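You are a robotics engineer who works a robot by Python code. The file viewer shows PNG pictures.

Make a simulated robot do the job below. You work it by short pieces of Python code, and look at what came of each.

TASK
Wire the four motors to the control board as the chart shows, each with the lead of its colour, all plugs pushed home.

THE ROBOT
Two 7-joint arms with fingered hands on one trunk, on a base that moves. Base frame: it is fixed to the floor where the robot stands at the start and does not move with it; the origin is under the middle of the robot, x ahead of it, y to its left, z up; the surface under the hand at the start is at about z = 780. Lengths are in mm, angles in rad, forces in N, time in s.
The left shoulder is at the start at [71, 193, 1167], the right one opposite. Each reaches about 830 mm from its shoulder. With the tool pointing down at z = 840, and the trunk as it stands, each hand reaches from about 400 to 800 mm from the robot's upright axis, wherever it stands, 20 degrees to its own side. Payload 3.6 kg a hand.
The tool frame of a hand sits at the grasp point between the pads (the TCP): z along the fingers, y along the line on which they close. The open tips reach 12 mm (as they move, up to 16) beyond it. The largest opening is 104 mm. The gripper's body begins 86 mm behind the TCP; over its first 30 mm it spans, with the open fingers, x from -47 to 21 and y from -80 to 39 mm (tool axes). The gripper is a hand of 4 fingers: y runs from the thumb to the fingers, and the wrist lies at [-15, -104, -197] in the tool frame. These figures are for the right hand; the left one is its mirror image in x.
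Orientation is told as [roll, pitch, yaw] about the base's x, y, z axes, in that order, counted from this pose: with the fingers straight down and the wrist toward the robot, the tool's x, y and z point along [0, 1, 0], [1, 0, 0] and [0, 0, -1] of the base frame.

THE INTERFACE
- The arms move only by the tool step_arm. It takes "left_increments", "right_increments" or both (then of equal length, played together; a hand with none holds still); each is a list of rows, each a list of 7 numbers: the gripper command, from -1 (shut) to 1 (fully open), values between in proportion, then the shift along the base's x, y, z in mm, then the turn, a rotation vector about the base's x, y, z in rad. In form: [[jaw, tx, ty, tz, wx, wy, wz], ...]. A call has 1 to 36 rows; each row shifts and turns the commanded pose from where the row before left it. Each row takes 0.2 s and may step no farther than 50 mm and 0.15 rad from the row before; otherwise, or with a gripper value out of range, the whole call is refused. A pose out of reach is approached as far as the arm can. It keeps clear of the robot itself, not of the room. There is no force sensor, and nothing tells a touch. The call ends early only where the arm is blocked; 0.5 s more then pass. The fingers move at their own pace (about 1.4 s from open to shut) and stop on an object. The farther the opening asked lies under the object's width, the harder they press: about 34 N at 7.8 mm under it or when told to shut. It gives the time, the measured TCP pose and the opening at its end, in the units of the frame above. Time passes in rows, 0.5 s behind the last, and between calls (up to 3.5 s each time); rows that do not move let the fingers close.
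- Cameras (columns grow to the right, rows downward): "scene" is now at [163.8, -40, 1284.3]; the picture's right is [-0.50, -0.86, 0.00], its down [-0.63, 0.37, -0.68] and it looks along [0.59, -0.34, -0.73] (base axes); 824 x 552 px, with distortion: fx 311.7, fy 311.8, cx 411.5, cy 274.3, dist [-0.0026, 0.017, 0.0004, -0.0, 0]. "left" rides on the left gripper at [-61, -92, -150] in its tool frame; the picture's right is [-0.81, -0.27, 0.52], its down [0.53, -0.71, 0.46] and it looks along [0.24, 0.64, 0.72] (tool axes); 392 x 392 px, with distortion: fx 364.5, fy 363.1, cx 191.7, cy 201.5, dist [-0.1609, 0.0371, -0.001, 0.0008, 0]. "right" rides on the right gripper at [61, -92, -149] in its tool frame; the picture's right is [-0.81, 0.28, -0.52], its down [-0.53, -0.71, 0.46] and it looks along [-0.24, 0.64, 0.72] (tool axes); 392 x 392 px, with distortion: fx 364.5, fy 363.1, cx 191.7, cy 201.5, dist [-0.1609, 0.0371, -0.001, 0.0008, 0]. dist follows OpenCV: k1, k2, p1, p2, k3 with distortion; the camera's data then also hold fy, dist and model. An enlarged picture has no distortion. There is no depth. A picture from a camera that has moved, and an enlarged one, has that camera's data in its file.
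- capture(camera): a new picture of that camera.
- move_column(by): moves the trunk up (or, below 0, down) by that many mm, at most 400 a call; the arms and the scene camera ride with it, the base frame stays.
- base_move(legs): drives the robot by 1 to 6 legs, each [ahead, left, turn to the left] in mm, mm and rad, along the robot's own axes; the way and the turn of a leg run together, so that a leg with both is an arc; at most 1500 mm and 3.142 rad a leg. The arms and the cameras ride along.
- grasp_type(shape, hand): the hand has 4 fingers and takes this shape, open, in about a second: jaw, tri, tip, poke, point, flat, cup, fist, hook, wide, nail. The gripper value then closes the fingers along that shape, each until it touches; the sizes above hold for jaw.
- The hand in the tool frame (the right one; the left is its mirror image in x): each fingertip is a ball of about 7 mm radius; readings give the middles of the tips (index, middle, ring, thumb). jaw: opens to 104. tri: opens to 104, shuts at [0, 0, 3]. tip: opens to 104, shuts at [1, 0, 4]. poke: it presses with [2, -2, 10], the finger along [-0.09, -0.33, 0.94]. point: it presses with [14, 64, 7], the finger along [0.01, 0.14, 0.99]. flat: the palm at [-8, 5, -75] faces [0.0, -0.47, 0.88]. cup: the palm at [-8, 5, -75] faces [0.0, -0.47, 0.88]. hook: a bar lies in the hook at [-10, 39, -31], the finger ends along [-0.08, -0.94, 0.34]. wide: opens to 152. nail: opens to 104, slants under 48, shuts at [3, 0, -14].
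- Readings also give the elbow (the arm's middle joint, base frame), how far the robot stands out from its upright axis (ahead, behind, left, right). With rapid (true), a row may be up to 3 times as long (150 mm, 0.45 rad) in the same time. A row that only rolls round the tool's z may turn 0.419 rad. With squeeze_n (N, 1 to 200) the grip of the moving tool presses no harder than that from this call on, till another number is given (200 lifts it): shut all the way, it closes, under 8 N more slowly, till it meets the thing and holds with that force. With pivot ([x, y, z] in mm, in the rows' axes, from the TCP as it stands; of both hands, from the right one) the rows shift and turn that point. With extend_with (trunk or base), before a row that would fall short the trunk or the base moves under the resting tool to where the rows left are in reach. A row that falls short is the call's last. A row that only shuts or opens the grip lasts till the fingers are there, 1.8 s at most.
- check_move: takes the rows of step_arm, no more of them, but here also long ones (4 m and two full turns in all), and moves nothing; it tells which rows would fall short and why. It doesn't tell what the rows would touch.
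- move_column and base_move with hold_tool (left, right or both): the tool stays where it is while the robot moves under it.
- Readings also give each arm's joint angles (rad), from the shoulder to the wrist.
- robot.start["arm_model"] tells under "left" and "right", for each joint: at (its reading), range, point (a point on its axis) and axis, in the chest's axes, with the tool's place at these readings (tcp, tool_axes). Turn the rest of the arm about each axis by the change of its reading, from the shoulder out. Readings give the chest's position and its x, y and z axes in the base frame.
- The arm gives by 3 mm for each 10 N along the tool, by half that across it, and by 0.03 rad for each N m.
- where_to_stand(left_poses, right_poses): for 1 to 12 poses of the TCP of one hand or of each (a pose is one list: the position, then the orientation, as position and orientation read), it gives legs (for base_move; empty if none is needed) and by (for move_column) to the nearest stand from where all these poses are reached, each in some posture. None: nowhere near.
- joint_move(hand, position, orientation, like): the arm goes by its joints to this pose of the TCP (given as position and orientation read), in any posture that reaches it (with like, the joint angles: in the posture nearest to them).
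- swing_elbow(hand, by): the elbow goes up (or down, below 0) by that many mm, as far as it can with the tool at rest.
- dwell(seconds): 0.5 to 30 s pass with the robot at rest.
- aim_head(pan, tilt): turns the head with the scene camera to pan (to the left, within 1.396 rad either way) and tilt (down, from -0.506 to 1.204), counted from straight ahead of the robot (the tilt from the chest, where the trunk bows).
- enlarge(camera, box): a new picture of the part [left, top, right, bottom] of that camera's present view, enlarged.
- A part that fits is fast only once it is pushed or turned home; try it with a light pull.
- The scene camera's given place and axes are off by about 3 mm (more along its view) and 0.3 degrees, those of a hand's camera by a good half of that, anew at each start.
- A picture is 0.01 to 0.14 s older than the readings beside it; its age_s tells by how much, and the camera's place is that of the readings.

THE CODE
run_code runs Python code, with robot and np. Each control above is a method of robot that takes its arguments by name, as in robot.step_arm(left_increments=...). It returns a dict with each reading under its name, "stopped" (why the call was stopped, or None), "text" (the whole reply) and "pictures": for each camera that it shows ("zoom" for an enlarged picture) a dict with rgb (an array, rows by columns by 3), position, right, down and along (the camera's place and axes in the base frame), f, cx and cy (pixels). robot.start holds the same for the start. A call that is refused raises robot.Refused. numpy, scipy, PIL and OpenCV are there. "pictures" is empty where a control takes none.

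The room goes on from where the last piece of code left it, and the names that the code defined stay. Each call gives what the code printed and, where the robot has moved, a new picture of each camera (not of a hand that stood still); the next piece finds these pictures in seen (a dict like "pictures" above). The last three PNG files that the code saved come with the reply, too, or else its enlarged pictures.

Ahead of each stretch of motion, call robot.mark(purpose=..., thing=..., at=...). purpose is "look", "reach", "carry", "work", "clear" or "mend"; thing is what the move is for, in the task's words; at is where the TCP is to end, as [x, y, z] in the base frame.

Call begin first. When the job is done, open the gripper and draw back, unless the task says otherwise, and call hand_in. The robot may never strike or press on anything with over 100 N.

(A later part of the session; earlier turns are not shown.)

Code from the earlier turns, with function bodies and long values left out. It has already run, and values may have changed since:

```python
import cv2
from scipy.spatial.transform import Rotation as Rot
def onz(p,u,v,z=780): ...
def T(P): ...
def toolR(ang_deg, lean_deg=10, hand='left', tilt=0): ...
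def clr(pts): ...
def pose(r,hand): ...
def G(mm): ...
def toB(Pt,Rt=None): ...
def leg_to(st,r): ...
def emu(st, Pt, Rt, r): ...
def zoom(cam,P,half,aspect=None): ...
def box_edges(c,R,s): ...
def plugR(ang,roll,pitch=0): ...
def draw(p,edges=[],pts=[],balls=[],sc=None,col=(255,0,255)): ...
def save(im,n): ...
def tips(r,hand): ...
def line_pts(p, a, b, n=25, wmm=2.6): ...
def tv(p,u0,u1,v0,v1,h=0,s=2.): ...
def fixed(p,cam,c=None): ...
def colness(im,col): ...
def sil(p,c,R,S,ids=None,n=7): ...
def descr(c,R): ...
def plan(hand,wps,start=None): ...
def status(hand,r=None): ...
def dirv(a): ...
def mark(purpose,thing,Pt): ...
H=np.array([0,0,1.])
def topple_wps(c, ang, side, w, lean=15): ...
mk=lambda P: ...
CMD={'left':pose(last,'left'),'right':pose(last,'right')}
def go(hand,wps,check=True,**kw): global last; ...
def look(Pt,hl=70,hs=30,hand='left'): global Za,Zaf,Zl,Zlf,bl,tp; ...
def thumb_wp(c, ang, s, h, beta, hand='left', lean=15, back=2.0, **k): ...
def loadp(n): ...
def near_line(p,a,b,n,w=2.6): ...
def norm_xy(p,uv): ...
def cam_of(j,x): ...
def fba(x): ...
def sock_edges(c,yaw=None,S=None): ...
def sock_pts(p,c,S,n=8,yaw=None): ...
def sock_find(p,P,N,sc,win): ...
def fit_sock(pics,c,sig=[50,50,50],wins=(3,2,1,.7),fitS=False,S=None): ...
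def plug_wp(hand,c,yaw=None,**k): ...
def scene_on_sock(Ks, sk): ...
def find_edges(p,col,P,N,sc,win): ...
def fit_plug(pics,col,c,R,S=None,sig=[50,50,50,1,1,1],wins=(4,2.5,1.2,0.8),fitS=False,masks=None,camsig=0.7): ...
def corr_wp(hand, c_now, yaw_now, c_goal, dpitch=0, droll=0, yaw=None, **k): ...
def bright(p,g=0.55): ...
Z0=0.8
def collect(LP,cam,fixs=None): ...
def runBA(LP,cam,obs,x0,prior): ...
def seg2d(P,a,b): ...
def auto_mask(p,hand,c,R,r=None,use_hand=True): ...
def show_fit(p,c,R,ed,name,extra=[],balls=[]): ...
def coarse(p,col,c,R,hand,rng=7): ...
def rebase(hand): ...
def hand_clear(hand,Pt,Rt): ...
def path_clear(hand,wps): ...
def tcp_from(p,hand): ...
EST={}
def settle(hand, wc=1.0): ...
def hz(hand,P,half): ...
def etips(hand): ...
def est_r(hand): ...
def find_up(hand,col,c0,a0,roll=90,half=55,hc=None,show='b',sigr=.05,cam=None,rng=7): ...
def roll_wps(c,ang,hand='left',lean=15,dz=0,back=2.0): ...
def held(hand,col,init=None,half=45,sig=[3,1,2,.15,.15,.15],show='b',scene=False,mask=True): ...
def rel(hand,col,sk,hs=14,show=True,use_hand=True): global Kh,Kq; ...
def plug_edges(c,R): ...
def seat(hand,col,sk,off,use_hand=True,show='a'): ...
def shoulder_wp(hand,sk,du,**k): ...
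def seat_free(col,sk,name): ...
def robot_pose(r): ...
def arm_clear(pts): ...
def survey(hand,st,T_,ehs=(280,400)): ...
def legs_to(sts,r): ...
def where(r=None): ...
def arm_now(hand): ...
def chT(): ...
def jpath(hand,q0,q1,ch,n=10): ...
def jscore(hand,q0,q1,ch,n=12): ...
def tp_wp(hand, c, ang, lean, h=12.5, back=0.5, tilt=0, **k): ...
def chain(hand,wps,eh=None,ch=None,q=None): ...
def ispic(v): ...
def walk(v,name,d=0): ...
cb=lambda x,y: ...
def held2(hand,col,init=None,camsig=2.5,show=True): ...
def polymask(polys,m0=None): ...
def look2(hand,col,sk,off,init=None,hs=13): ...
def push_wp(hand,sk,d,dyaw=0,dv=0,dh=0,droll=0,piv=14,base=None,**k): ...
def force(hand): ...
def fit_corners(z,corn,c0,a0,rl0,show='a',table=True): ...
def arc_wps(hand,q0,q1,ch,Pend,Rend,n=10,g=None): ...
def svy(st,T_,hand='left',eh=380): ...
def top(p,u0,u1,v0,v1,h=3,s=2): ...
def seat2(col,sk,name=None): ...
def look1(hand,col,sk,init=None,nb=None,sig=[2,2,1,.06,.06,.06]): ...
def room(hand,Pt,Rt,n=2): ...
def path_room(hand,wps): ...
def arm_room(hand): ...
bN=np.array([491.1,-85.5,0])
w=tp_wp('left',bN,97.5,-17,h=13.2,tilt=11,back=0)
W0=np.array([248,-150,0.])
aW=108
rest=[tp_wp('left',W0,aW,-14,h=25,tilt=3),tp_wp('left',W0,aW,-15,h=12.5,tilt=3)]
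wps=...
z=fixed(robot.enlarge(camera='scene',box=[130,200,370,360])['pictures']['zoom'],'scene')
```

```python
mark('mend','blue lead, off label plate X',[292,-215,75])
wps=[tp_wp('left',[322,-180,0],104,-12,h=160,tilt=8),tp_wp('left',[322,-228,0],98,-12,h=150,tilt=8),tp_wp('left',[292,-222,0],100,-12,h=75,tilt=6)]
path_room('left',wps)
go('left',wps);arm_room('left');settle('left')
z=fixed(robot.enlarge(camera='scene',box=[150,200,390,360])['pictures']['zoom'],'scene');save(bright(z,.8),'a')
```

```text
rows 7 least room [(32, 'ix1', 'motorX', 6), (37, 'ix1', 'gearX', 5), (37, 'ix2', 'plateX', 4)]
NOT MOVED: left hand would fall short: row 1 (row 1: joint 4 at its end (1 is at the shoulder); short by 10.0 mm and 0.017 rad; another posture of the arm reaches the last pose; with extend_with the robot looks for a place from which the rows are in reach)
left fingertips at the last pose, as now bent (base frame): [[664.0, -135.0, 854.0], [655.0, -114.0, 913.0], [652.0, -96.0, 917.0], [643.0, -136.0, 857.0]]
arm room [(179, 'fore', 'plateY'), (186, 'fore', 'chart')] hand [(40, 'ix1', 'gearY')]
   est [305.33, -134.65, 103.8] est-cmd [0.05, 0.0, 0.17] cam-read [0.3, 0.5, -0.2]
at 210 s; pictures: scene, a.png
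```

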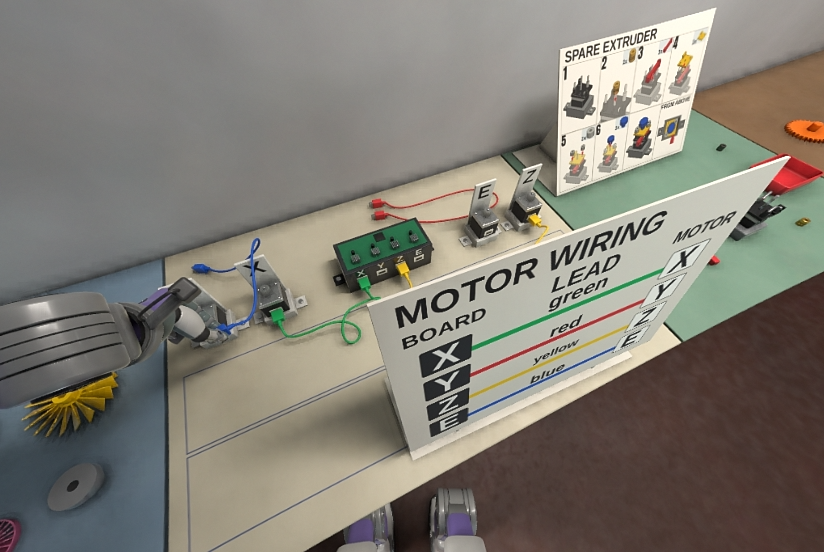

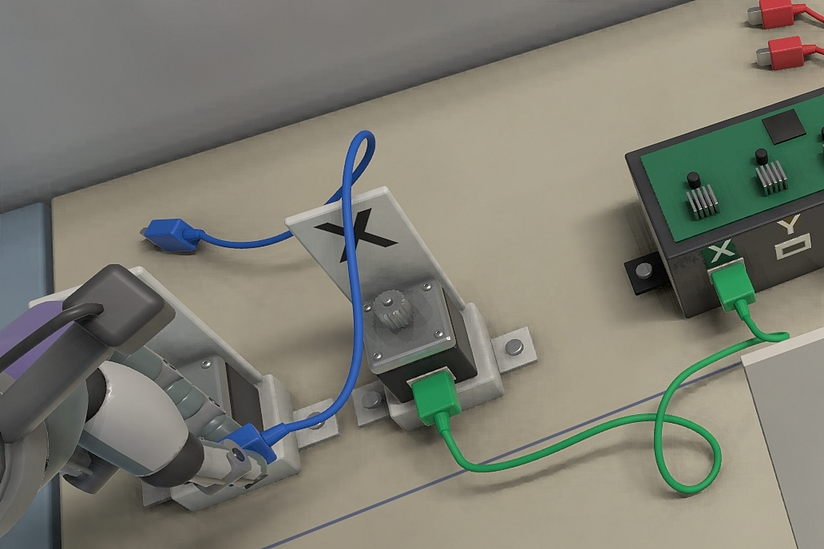

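```python
wps=[tp_wp('left',[322,-180,0],104,-10,h=155,tilt=18),tp_wp('left',[322,-228,0],98,-10,h=150,tilt=16),tp_wp('left',[292,-222,0],100,-10,h=75,tilt=10)]
path_room('left',wps)
go('left',wps);arm_room('left');settle('left')
z=fixed(robot.enlarge(camera='scene',box=[150,200,390,360])['pictures']['zoom'],'scene');save(bright(z,.8),'a')
```

```text
rows 7 least room [(30, 'ix1', 'motorX', 6), (32, 'ix2', 'plateX', 4), (35, 'ix1', 'gearX', 5)]
t=212.0 left TCP [292.6, -221.61, 77.9] ang 101.8 lean -10.3 tilt -10.0 w 11.3 el [180.04 104.25 279.7 ] q [0.78, 1.04, -0.911, 2.414, 0.407, -1.557, 1.761] stop None
   meas-cmd [0.06, 0.22, -0.3] [-0.42, -0.05, 0.0]
arm room [(121, 'fore', 'chart'), (164, 'fore', 'plateX')] hand [(30, 'ix1', 'motorX')]
   est [292.29, -221.26, 78.25] est-cmd [-0.25, 0.57, 0.05] cam-read [-0.9, 1.3, 0.8]
at 212 s; pictures: scene, left, a.png
```

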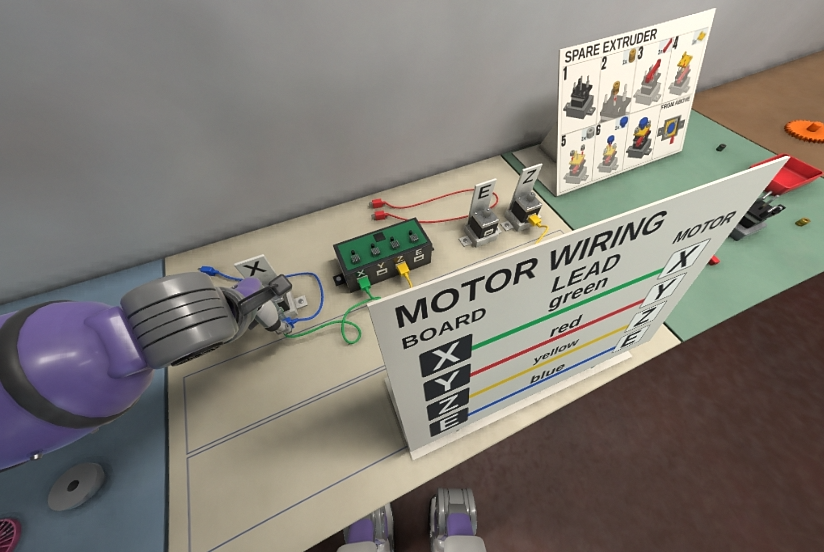

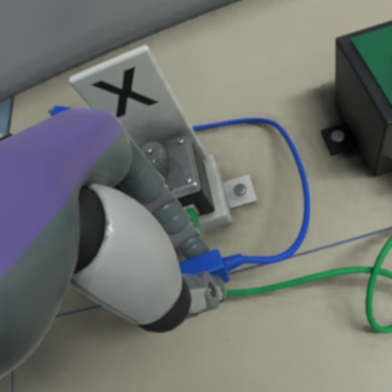

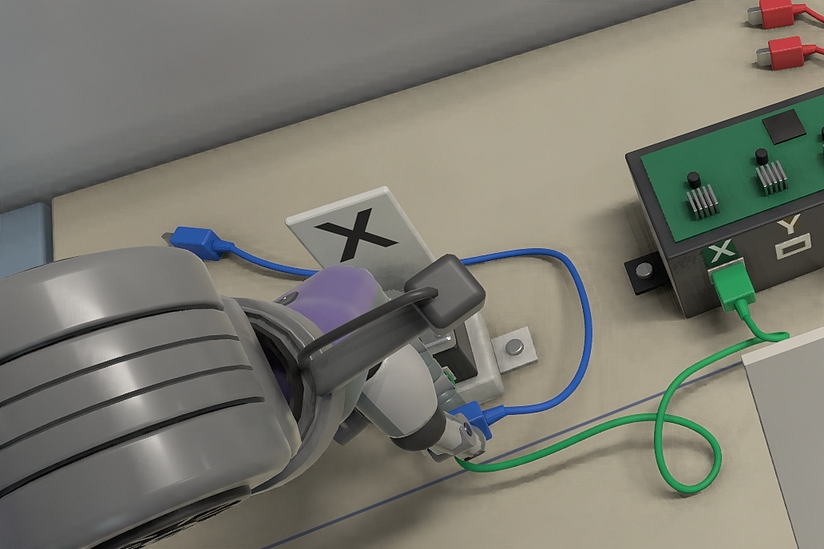

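```python
Rw=toolR(97.5,-17,'left',11);INT=(np.array([1.3,-0.3,6.2]),toolR(97.5,-17,'left',0).T@plugR(97.5,90))
ci,Ri=held('left','blue',INT,half=45,show='a')
W0=np.array([250,-172,0.]);aW=100
mark('carry','blue lead plug',W0+16*H)
def set_wp(hand,I,c,ang,dh=0,**k):
    R=plugR(ang,90)@I[1].T;return dict(p=np.array(c)*[1,1,0]+(Z0+9+dh)*H-R@I[0],R=R,**k)
w=set_wp('left',(ci,Ri),W0,aW);print(w['p'],Rot.from_matrix(w['R']@toolR(aW,-17,'left').T).as_rotvec(degrees=True))
```

```text
held T=[ 291.95 -221.83   74.68] yaw 96.6 pitch -5.4 roll 99.1 in tool [0.14 0.19 3.63] n 18 rms 0.074 sd [0.53 0.3  1.45] [1.55 1.41 1.15]
tips [-1.0, 10.9, 3.4] [-1.1, -9.9, 1.9] [73.25 78.31]
[ 249.69 -171.18   13.33] [0.67 1.3  2.39]
at 212 s; pictures: a.png
```

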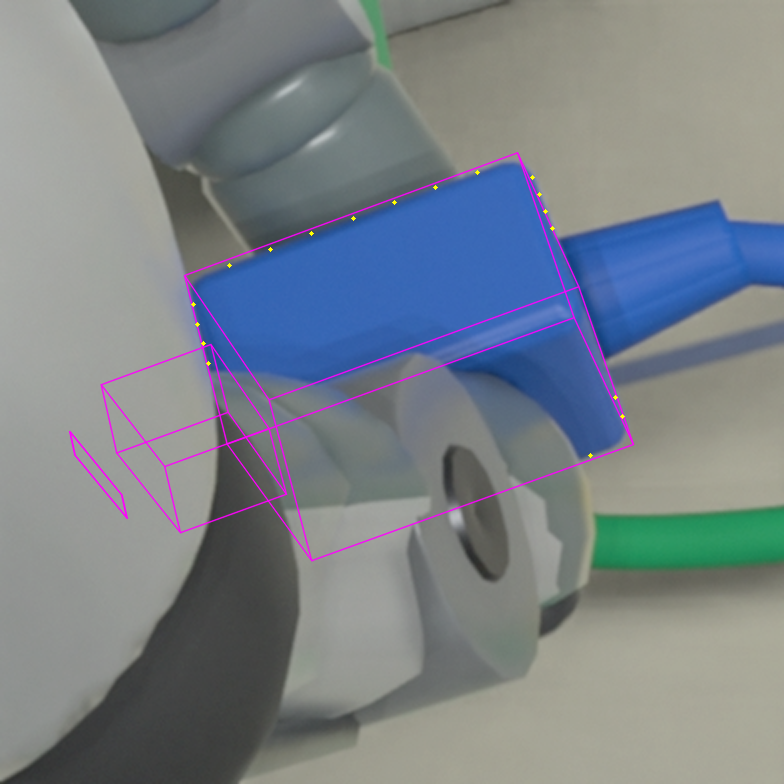

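```python
w['p'][2]=14.3
wps=[dict(w,p=w['p']+[6,-6,22]),dict(w,n=2),dict(n=1),dict(g=G(22),n=1),dict(n=2),dict(d=[0,0,22],n=1),tp_wp('left',[285,-185,0],97,-10,h=85,tilt=12)]
path_room('left',wps)
go('left',wps);arm_room('left');settle('left')
z=fixed(robot.enlarge(camera='scene',box=[150,220,390,380])['pictures']['zoom'],'scene');save(bright(z,.8),'a')
```

```text
rows 11 least room [(39, 'ix2', 'motorX', 0), (41, 'ix1', 'motorX', 10), (49, 'ix2', 'motorX', 9)]
t=215.5 left TCP [285.51, -185.47, 87.8] ang 99.1 lean -9.4 tilt -12.2 w 23.9 el [172.01 139.61 327.6 ] q [0.75, 1.232, -0.874, 2.464, 0.529, -1.41, 1.73] stop None
   meas-cmd [-0.16, -0.62, -0.38] [0.34, 0.25, -0.07]
arm room [(155, 'fore', 'chart'), (171, 'fore', 'plateY')] hand [(41, 'ix1', 'motorX')]
   est [285.76, -185.13, 88.18] est-cmd [0.1, -0.28, -0.0] cam-read [0.6, 0.4, 0.8]
at 215 s; pictures: scene, left, a.png
```

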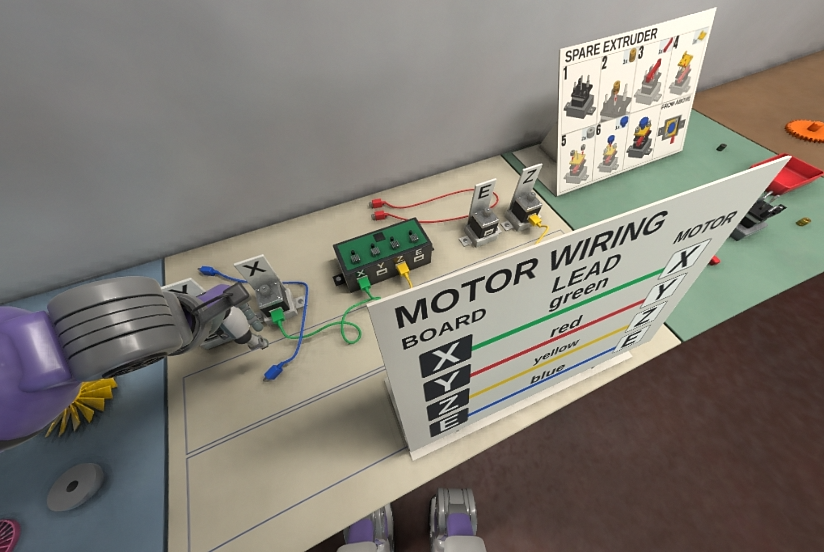

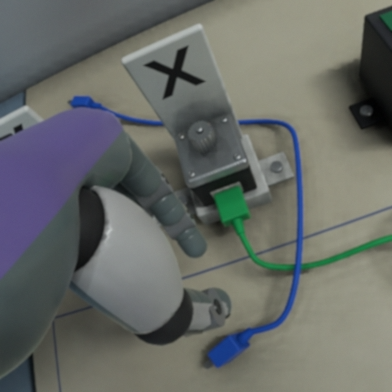

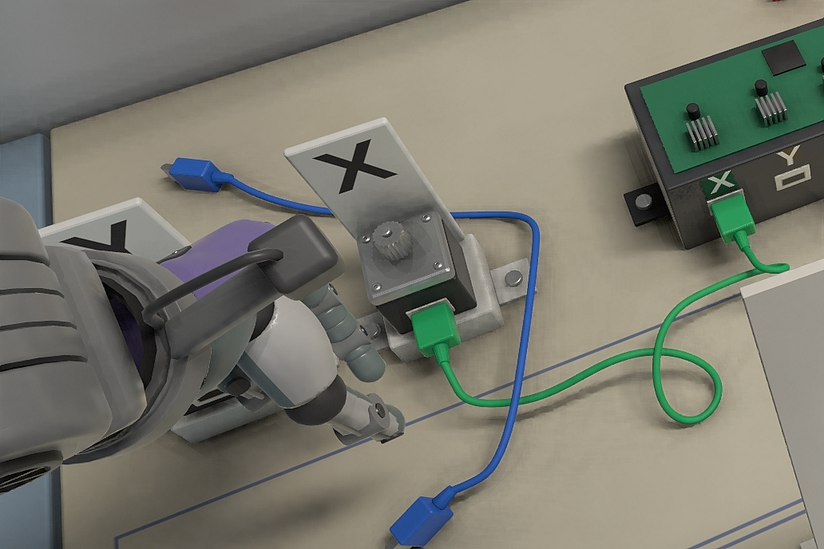

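```python
c0=T(onz(z,198,175,790));bF,aF=find_up('left','blue',c0,65,half=14,rng=6,show='a',cam='scene',sigr=.02)
c0=T(onz(z,420,525,790));bN,aN=find_up('left','blue',c0,115,half=14,rng=6,show='b',cam='scene',sigr=.02)
for ln,tl in ((-15,0),(-15,8),(0,8),(10,8),(10,0)):
    w=tp_wp('left',bF,aF,ln,tilt=tl);print(ln,tl,room('left',w['p'],w['R']))
```

```text
plug scene T=[514.92 -91.84   9.8 ] yaw 59.0 pitch -0.5 roll 91.5 33 0.119 [0.09 0.07]
plug scene T=[ 250.18 -171.24    9.8 ] yaw 118.5 pitch 1.4 roll 93.2 27 0.180 [0.09 0.15]
-15 0 [(19, 'palm1', 'wall'), (26, 'cam', 'plateY')]
-15 8 [(7, 'palm1', 'wall'), (26, 'ix3', 'wall')]
0 8 [(20, 'palm1', 'wall'), (23, 'cam', 'plateY')]
10 8 [(6, 'cam', 'plateY'), (30, 'palm1', 'wall')]
10 0 [(-9, 'cam', 'plateY'), (13, 'brk', 'plateY')]
at 215 s; pictures: a.png, b.png
```

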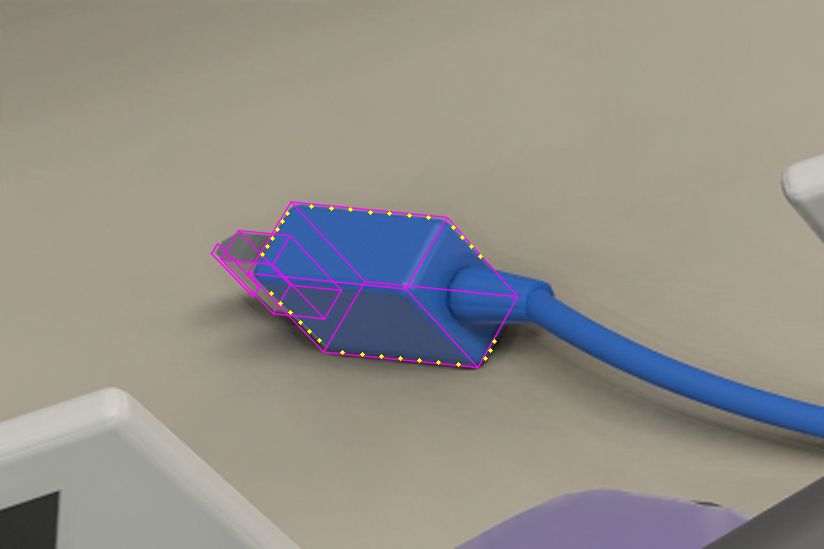

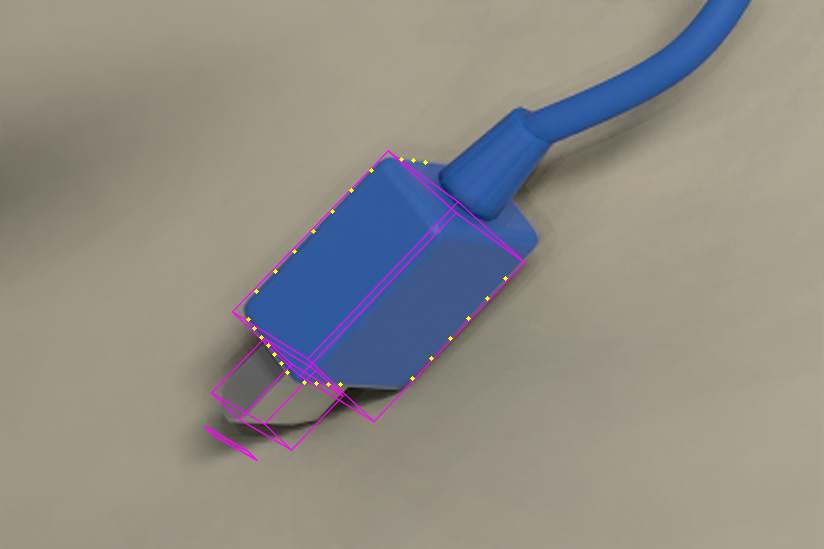

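```python
best=[]
for an in (59,65,70):
    for ln in (-15,-10,-5,0):
        for tl in (0,3,6,9):
            w=tp_wp('left',bF,an,ln,tilt=tl);best.append((room('left',w['p'],w['R'],1)[0][0],an,ln,tl))
best.sort(reverse=True);print(best[:8])
an,ln,tl=68,-7,4
wh=tp_wp('left',bF+[-3,-22,0],an,ln,h=68,tilt=tl+2,g=G(22))
wps=[tp_wp('left',[345,-165,0],90,-10,h=160,tilt=14),tp_wp('left',[440,-140,0],78,-8,h=160,tilt=10),wh]
path_room('left',wps+[tp_wp('left',bF,an,ln,tilt=tl)])
mark('reach','blue lead, second plug',bF+16*H)
go('left',wps);arm_room('left');settle('left')
c_,a_=find_up('left','blue',bF,aF,half=45,rng=6,show='b',sigr=.005)
```

```text
[(23, 70, -10, 3), (22, 65, -15, 0), (21, 70, 0, 6), (21, 70, -5, 6), (21, 70, -15, 0), (21, 65, -10, 3), (20, 70, -15, 3), (20, 65, -5, 6)]
rows 11 least room [(22, 'palm1', 'wall', 8), (22, 'palm1', 'wall', 9), (22, 'palm1', 'wall', 10)]
t=217.8 left TCP [513.3, -114.01, 70.8] ang 68.5 lean -7.2 tilt -6.2 w 23.9 el [210.05 105.42 323.6 ] q [1.023, 1.112, -0.782, 1.525, 1.152, -0.895, 0.335] stop None
   meas-cmd [1.1, 0.05, -0.46] [-0.13, 0.26, -0.25]
arm room [(85, 'fore', 'plateY'), (86, 'fore', 'wall')] hand [(20, 'palm1', 'wall')]
   est [513.04, -114.26, 71.21] est-cmd [0.84, -0.21, -0.04] cam-read [0.3, -0.7, 0.8]
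plug left T=[515.53 -90.18   9.8 ] yaw 57.6 pitch 0.0 roll 90.0 4 0.026 [0.33 0.63]
at 218 s; pictures: scene, left, b.png
```

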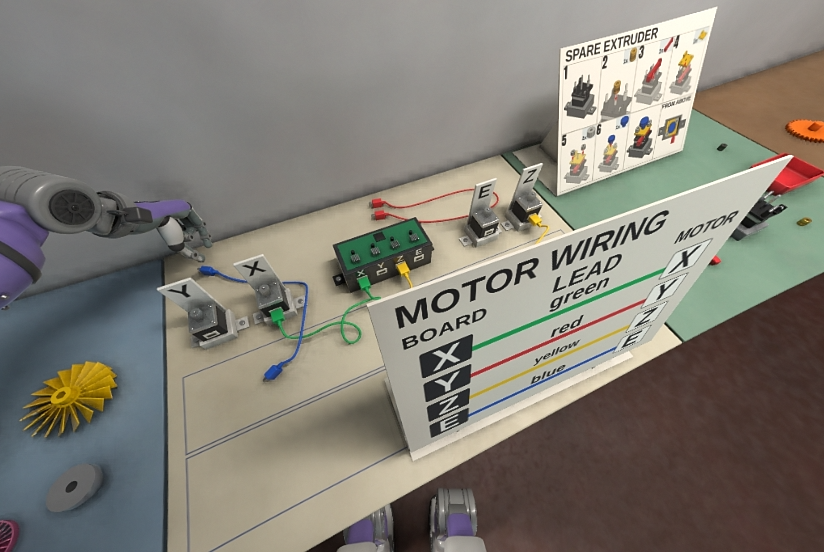

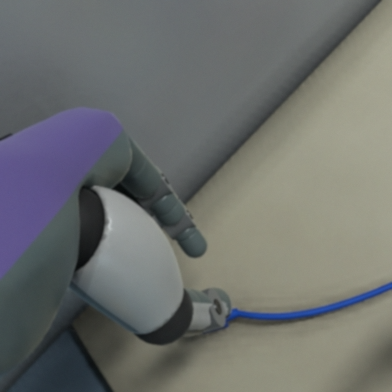

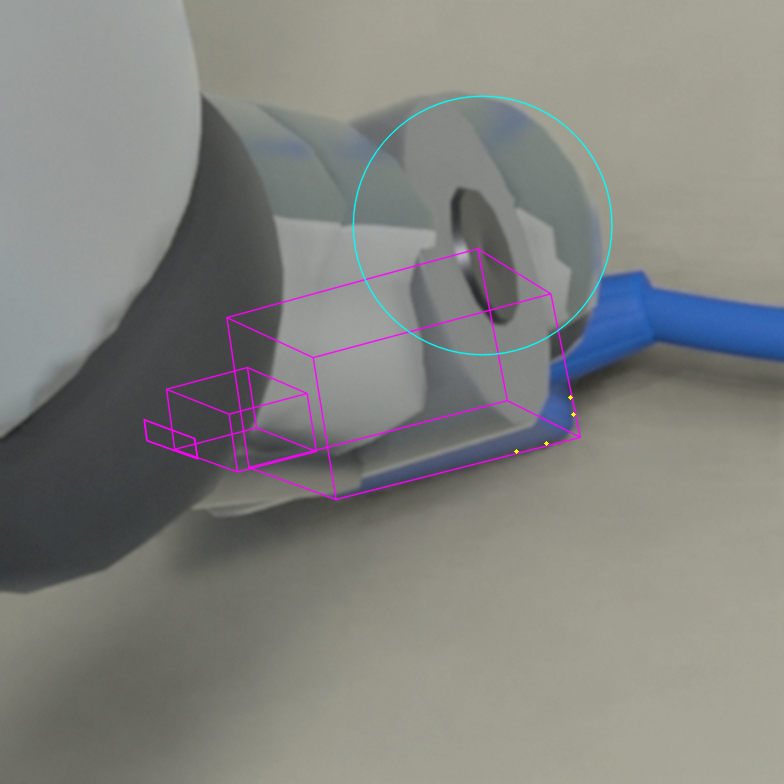

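```python
bF=np.array([515.5,-90.6,0]);w=tp_wp('left',bF,66,-10,h=12.5,tilt=3,back=0.5)
wps=[dict(w,p=w['p']+[0,-3,18],n=2),dict(w,n=2),dict(n=1)]
path_room('left',wps)
go('left',wps);arm_room('left');settle('left');c_,a_=find_up('left','blue',bF,58,half=55,rng=3,show='a',sigr=.01);print(T(etips('left'))[[0,3]])
```

```text
rows 5 least room [(21, 'palm1', 'wall', 0), (21, 'palm1', 'wall', 1), (21, 'palm1', 'wall', 2)]
t=219.5 left TCP [516.0, -90.71, 15.2] ang 66.7 lean -9.8 tilt -3.2 w 23.9 el [200.63 104.04 304.5 ] q [0.911, 1.077, -0.766, 1.358, 1.3, -0.691, 0.099] stop None
   meas-cmd [0.31, -0.11, -0.55] [0.22, 0.13, 0.17]
arm room [(49, 'fore', 'plateY'), (87, 'fore', 'wall')] hand [(20, 'palm1', 'wall')]
   est [516.1, -90.45, 15.44] est-cmd [0.41, 0.15, -0.31] cam-read [0.6, 0.7, 0.2]
plug left T=[516.48 -90.16   9.8 ] yaw 57.8 pitch 0.5 roll 90.0 13 0.137 [0.14 0.1 ]
[[531.64 -98.92  10.15]
 [498.1  -84.16  14.1 ]]
at 220 s; pictures: scene, left, a.png
```

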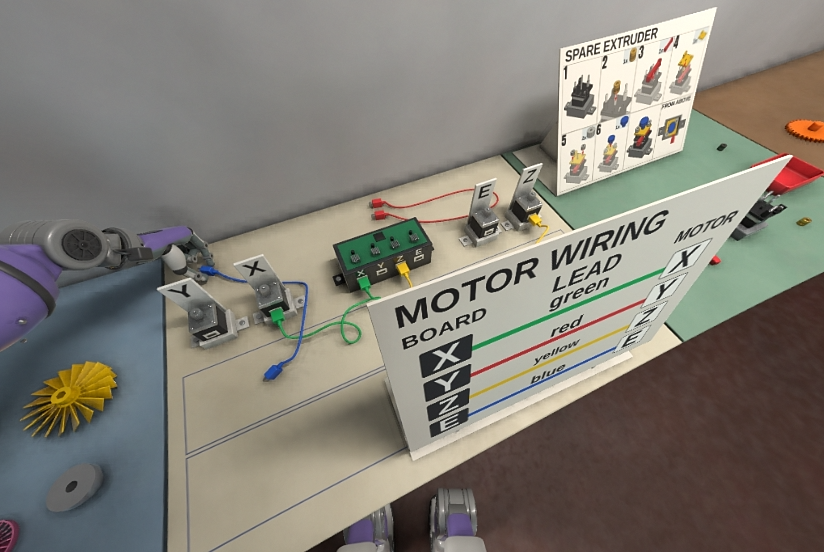

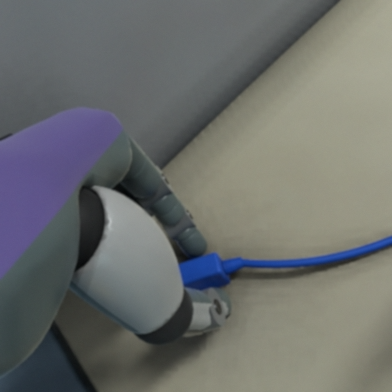

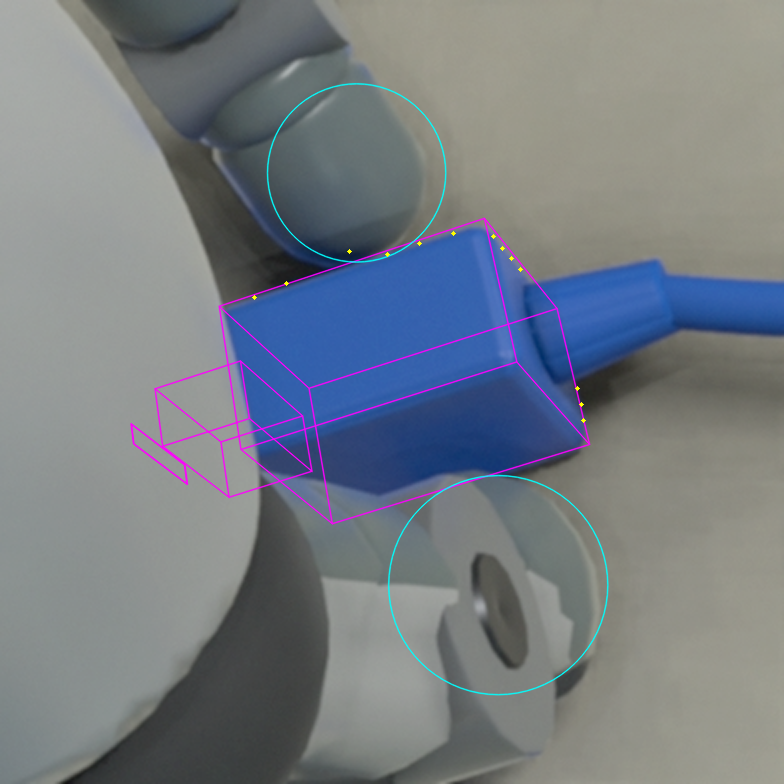

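```python
S_=np.array([280,-540,0.]);aS=-38
mark('carry','blue lead, second plug',S_+16*H)
wps=[dict(g=G(7),n=1),dict(n=3),dict(d=[0,-1,12],n=1),tp_wp('left',[510,-135,0],62,-8,h=85,tilt=4),tp_wp('left',[495,-260,0],35,-6,h=150,tilt=3),tp_wp('left',[425,-370,0],0,-4,h=150,tilt=0),tp_wp('left',[330,-430,0],-25,-4,h=130)]
path_room('left',wps)
go('left',wps,squeeze_n=15);arm_room('left');settle('left')
z=fixed(robot.enlarge(camera='scene',box=[190,210,460,390])['pictures']['zoom'],'scene');save(bright(z,.8),'a')
```

```text
rows 20 least room [(20, 'palm1', 'wall', 0), (20, 'palm1', 'wall', 1), (20, 'palm1', 'wall', 2)]
t=225.0 left TCP [329.42, -429.68, 133.7] ang -25.0 lean -4.1 tilt 0.1 w 10.7 el [280.41 -88.36 282.1 ] q [1.365, 0.466, -1.0, 1.536, 1.501, -1.351, -0.754] stop None
   meas-cmd [-0.33, 0.2, 0.41] [-0.02, 0.09, 0.02]
arm room [(111, 'fore', 'plateX'), (113, 'upper', 'plateY')] hand [(59, 'th1', 'sinks')]
   est [329.2, -430.18, 133.49] est-cmd [-0.55, -0.29, 0.2] cam-read [-1.0, -1.3, -0.2]
at 225 s; pictures: scene, left, a.png
```

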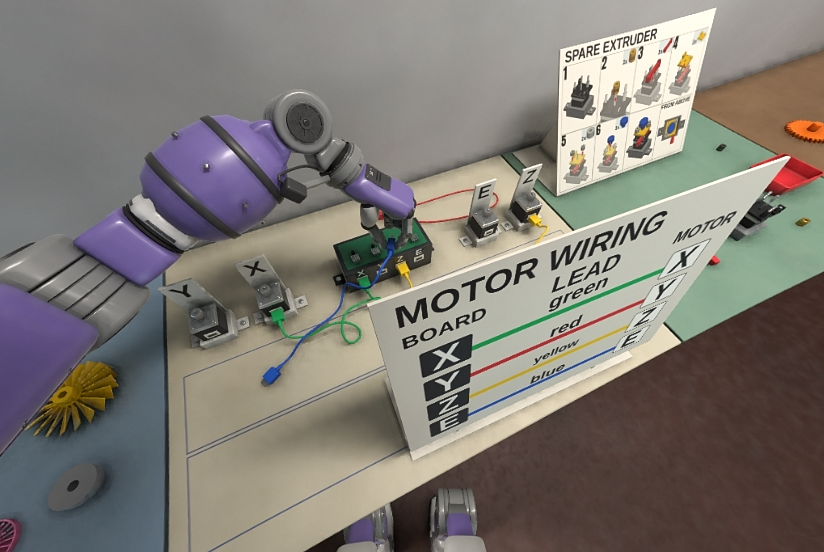

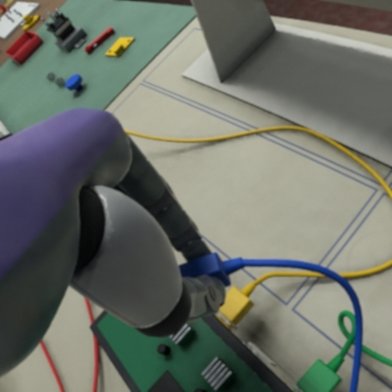

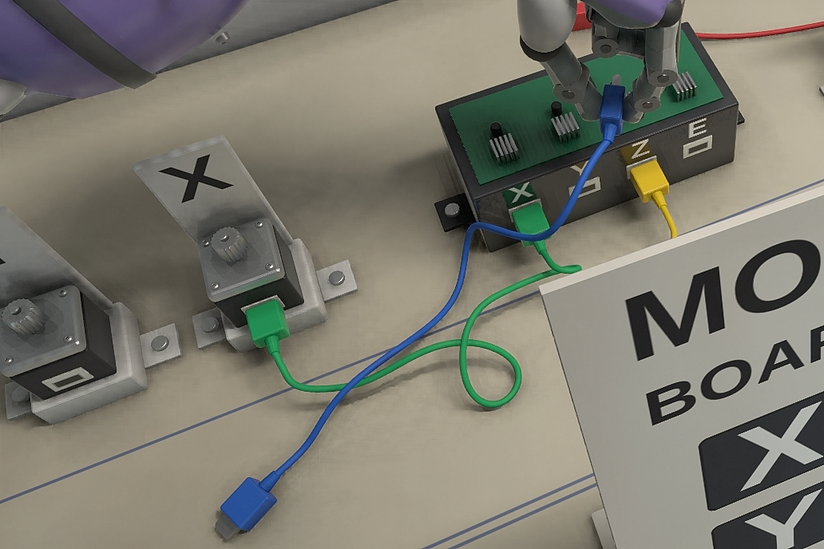

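```python
INT=(np.array([0.8,-0.3,5.5]),toolR(0,-10,'left',0).T@plugR(0,90))
IT=held('left','blue',INT,half=45,show='b')
IT=(np.array([IT[0][0],IT[0][1],0.5*(IT[0][2]+5.6)]),IT[1])
w=set_wp('left',IT,S_,aS);print(w['p'],Rot.from_matrix(w['R']@toolR(aS,-10,'left').T).as_rotvec(degrees=True))
wps=[dict(w,p=w['p']+[4,28,55]),dict(w,p=w['p']+[0,0,12],n=2),dict(w,n=2),dict(n=1)]
path_room('left',wps)
go('left',wps);arm_room('left');settle('left')
z=fixed(robot.enlarge(camera='scene',box=[210,260,420,400])['pictures']['zoom'],'scene');save(bright(z,.8),'a')
```

```text
held T=[ 330.59 -430.83  127.29] yaw -24.9 pitch -13.3 roll 96.7 in tool [ 1.97 -0.    6.08] n 20 rms 0.126 sd [0.1  0.82 1.21] [1.91 1.2  1.49]
tips [-0.5, 9.0, 3.3] [0.6, -12.6, 1.3] [130.25 132.13]
[ 280.35 -539.34   15.92] [-0.82 10.03 -0.47]
rows 8 least room [(-4, 'bulb', 'board', 6), (-4, 'bulb', 'board', 7), (0, 'bulb', 'board', 5)]
NOT MOVED: left hand would fall short: row 5, 7 (row 5: the arm is stretched; short by 6.0 mm and 0.0 rad; the last pose is in reach with the trunk moved by -100.0 mm; with extend_with the robot looks for a place from which the rows are in reach)
left fingertips at the last pose, as now bent (base frame): [[607.0, -456.0, 794.0], [639.0, -461.0, 848.0], [654.0, -472.0, 850.0], [622.0, -441.0, 792.0]]
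arm room [(111, 'fore', 'plateX'), (113, 'upper', 'plateY')] hand [(59, 'th1', 'sinks')]
   est [329.02, -430.28, 133.55] est-cmd [-0.18, -0.1, 0.07] cam-read [-1.0, -1.3, -0.2]
at 225 s; pictures: scene, b.png, a.png
```

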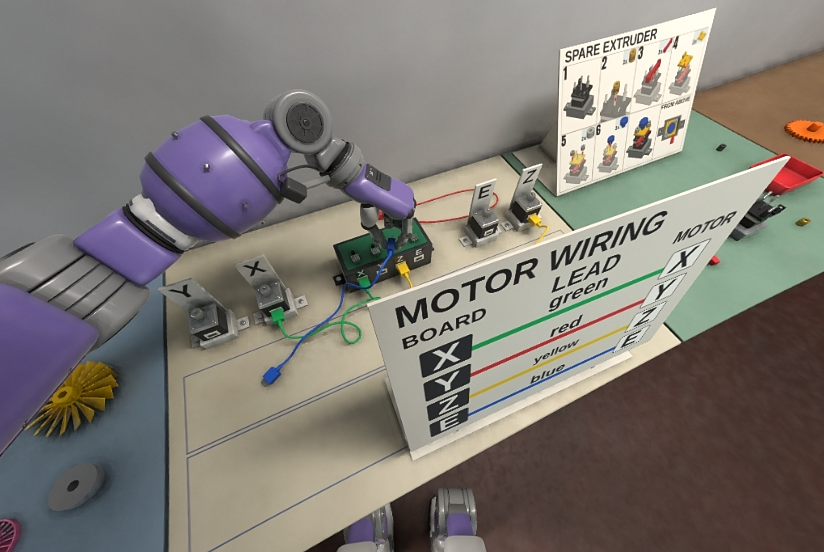

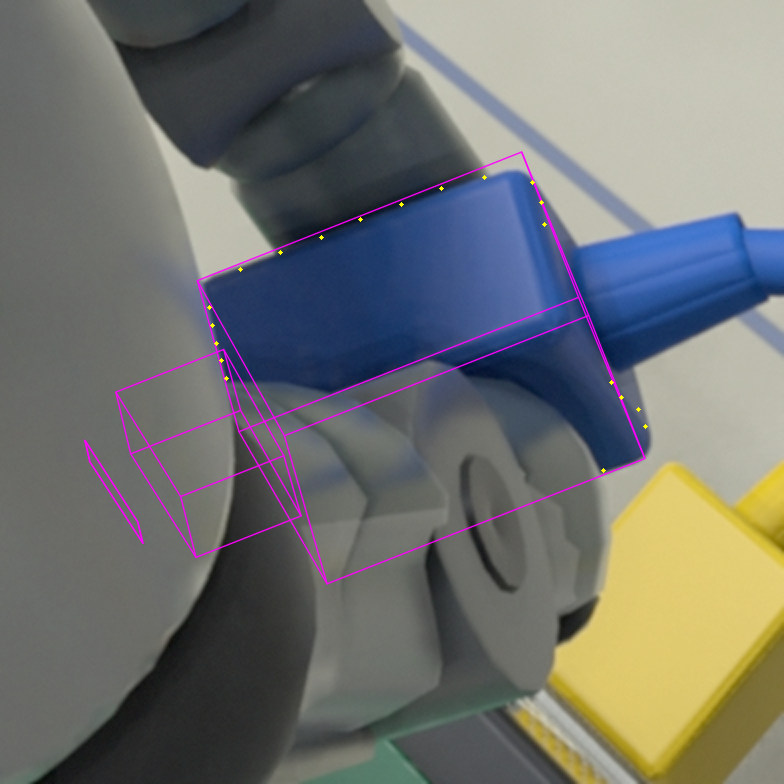

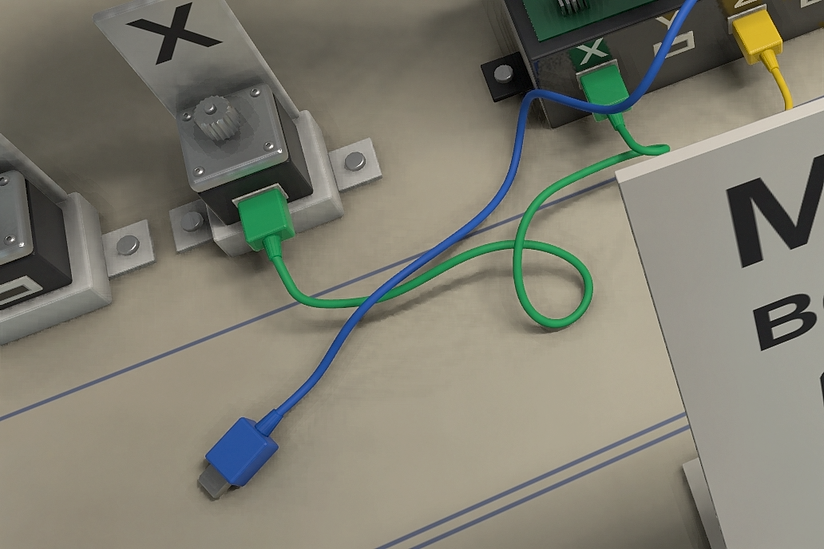

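```python
_go=go
def go(hand,wps,minroom=2,**kw):
    m=path_room(hand,wps)
    if m<minroom: print('NOT MOVED: too little room');return None
    return _go(hand,wps,**kw)
S_=np.array([274,-537,0.]);aS=-40
w=tp_wp('left',S_,aS,2,h=12.6,tilt=2,back=0)
wps=[dict(w,p=w['p']+[8,30,55]),dict(w,p=w['p']+[0,0,12],n=2),dict(w,n=2),dict(n=1)]
go('left',wps);arm_room('left');settle('left',0)
z=fixed(robot.enlarge(camera='scene',box=[210,260,420,400])['pictures']['zoom'],'scene');save(bright(z,.8),'a');save(bright(hz('left',EST['left'][0],50),.7),'b')
```

```text
rows 8 least room [(29, 'bulb', 'board', 6), (29, 'bulb', 'board', 7), (32, 'bulb', 'board', 5)]
t=226.7 left TCP [275.09, -537.41, 15.6] ang -39.9 lean 1.9 tilt -2.0 w 10.7 el [ 243.16 -200.    253.2 ] q [1.304, 0.086, -1.18, 1.11, 1.361, -1.175, -1.112] stop None
   meas-cmd [1.25, -0.4, -0.3] [0.04, 0.04, 0.13]
arm room [(78, 'fore', 'sinks'), (89, 'fore', 'board')] hand [(27, 'bulb', 'board')]
   est [275.18, -537.66, 16.08] est-cmd [1.35, -0.65, 0.19] cam-read [0.2, -0.5, 1.0]
at 227 s; pictures: scene, left, a.png, b.png
```

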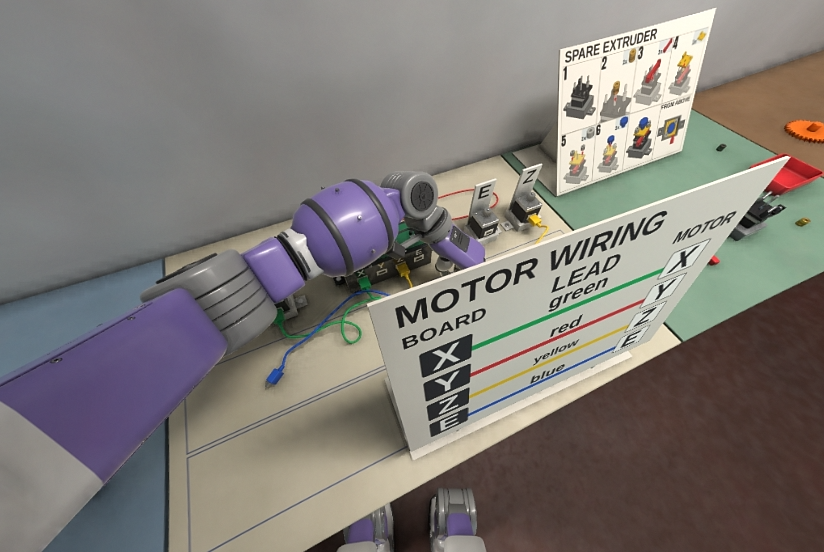

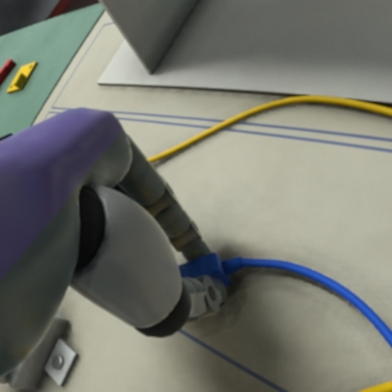

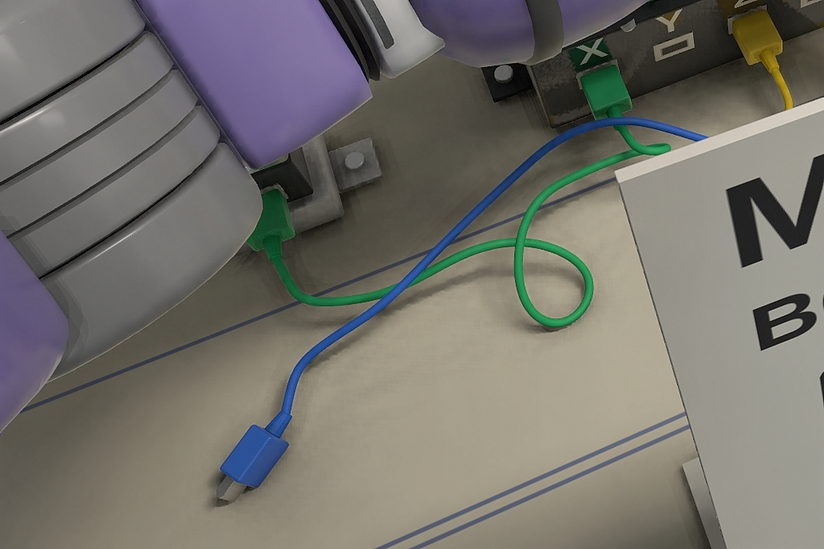

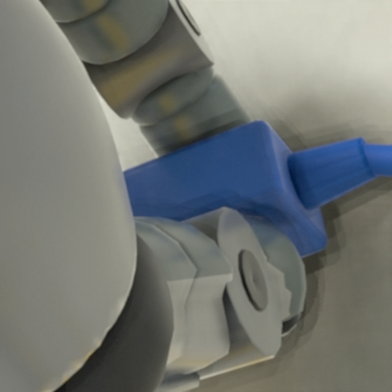

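```python
c0=T(onz(z,254,455,790));print(c0)
zs=fixed(zoom('scene',toB(c0),14),'scene');save(bright(zs,.7),'b')
bN,aN=find_up('left','blue',c0,125,half=14,rng=4,show='a',cam='scene',sigr=.15)
for an in (aN,aN-12):
    L=[thumb_wp(bN,an,3.3,47,25,'left')]+roll_wps(bN,an,'left')[1::4]
    chain('left',L,eh=300,q=np.array([1.3,.8,-1.4,2.3,.5,-1.5,2.]));print([room('left',w_['p'],w_['R'],1) for w_ in L])
```

```text
[ 243.45 -172.77   10.  ]
plug scene T=[ 242.68 -172.95    9.8 ] yaw 123.1 pitch 10.0 roll 91.9 34 0.126 [0.06 0.07]
[ 255. -168.   43.] e 0.0 [ 1.1   1.01 -1.21  2.2   0.89 -1.79  1.94] el [221.  78. 300.] wr [ 265. -206.  263.] arm 200 wrist 140
[ 255. -168.   19.] e 0.0 [ 1.13  1.   -1.31  2.14  0.86 -1.71  1.95] el [224.  74. 300.] wr [ 265. -206.  239.] arm 204 wrist 144
[ 240. -178.   16.] e 0.0 [ 1.22  0.95 -1.47  2.19  0.81 -1.75  2.1 ] el [236.  58. 300.] wr [ 237. -224.  235.] arm 173 wrist 113
[ 237. -180.    6.] e 0.0 [ 1.44  0.7  -1.93  2.18  0.68 -1.97  2.53] el [275. -17. 300.] wr [ 169. -268.  200.] arm 101 wrist 42
[[(40, 'ix3', 'motorX')], [(30, 'palm1', 'motorY')], [(40, 'palm1', 'motorX')], [(44, 'wrist', 'chart')]]
[ 256. -171.   43.] e 0.0 [ 1.12  1.   -1.24  2.21  0.83 -1.77  1.76] el [223.  76. 300.] wr [ 257. -209.  263.] arm 192 wrist 132
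[ 256. -171.   19.] e 0.0 [ 1.15  0.99 -1.35  2.16  0.8  -1.69  1.78] el [226.  72. 300.] wr [ 257. -209.  239.] arm 196 wrist 136
[ 239. -177.   16.] e 0.0 [ 1.21  0.96 -1.49  2.22  0.73 -1.73  1.92] el [235.  61. 300.] wr [ 227. -221.  235.] arm 167 wrist 107
[ 236. -179.    6.] e 0.0 [ 1.43  0.74 -1.98  2.25  0.51 -1.94  2.37] el [271.  -7. 300.] wr [ 151. -250.  200.] arm 104 wrist 44
[[(30, 'ix3', 'motorX')], [(22, 'palm1', 'motorX')], [(37, 'palm1', 'motorX')], [(46, 'wrist', 'chart')]]
at 227 s; pictures: b.png, a.png
```

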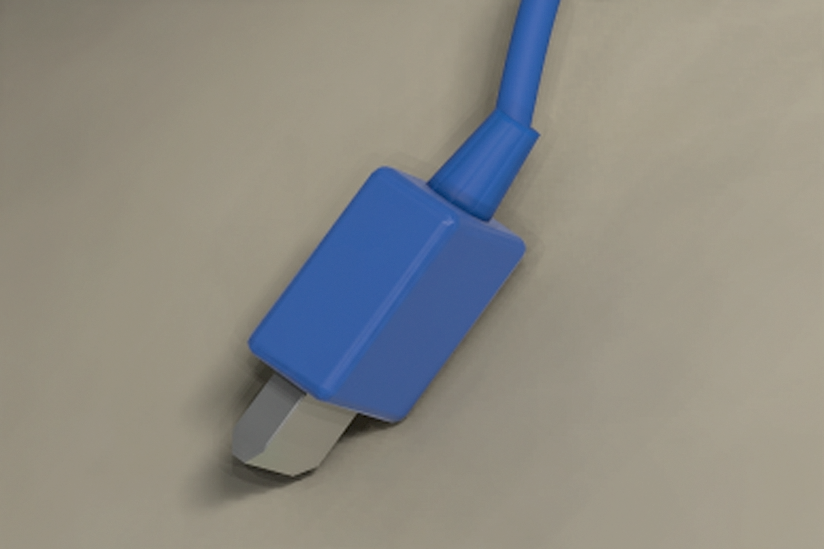

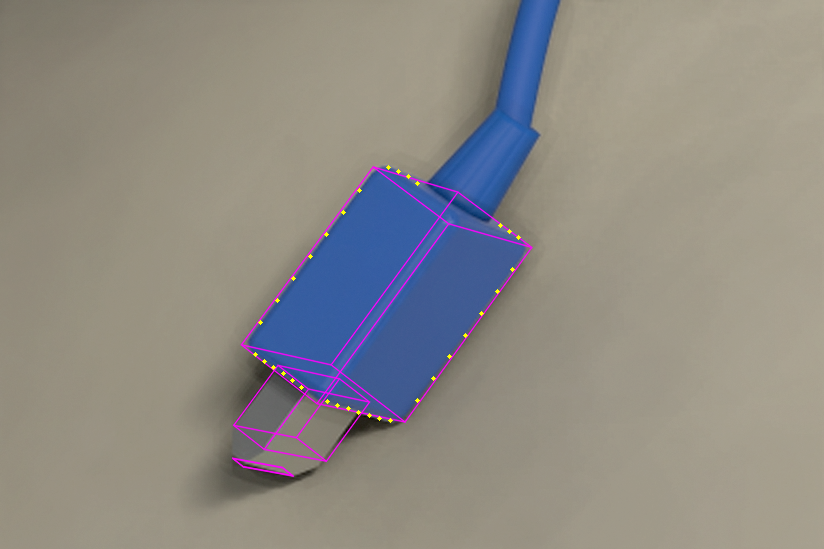

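```python
mark('reach','blue lead, second plug',S_+40*H)
wps=[dict(g=G(22),n=1),dict(n=2),dict(d=[0,0,22],n=1),dict(thumb_wp(S_+[4,14,0],-50,3.3,62,18,'left'),g=G(17))]
go('left',wps);arm_room('left');settle('left')
z=hz('left',toB(S_+9*H),45);save(cv2.resize(bright(z,.7),None,fx=2,fy=2,interpolation=cv2.INTER_CUBIC),'a')
bF,aF=find_up('left','blue',S_,-58,half=45,rng=10,show='b',sigr=.03)
```

```text
rows 8 least room [(29, 'bulb', 'board', 0), (29, 'bulb', 'board', 1), (29, 'bulb', 'board', 2)]
t=229.6 left TCP [265.89, -529.24, 59.1] ang -54.7 lean 14.2 tilt -18.0 w 18.6 el [ 261.45 -185.75  271.9 ] q [1.393, 0.148, -1.326, 1.48, 1.089, -1.257, -0.962] stop None
   meas-cmd [-0.11, 0.17, -0.65] [0.06, -0.01, -0.0]
arm room [(88, 'fore', 'chart'), (117, 'upper', 'plateX')] hand [(58, 'th1', 'board')]
   est [265.75, -529.28, 60.05] est-cmd [-0.25, 0.14, 0.3] cam-read [-0.5, 0.1, 2.2]
plug left T=[ 277.29 -532.02    9.8 ] yaw -70.4 pitch -0.1 roll 88.6 12 0.146 [0.21 0.26]
at 230 s; pictures: scene, left, a.png, b.png
```

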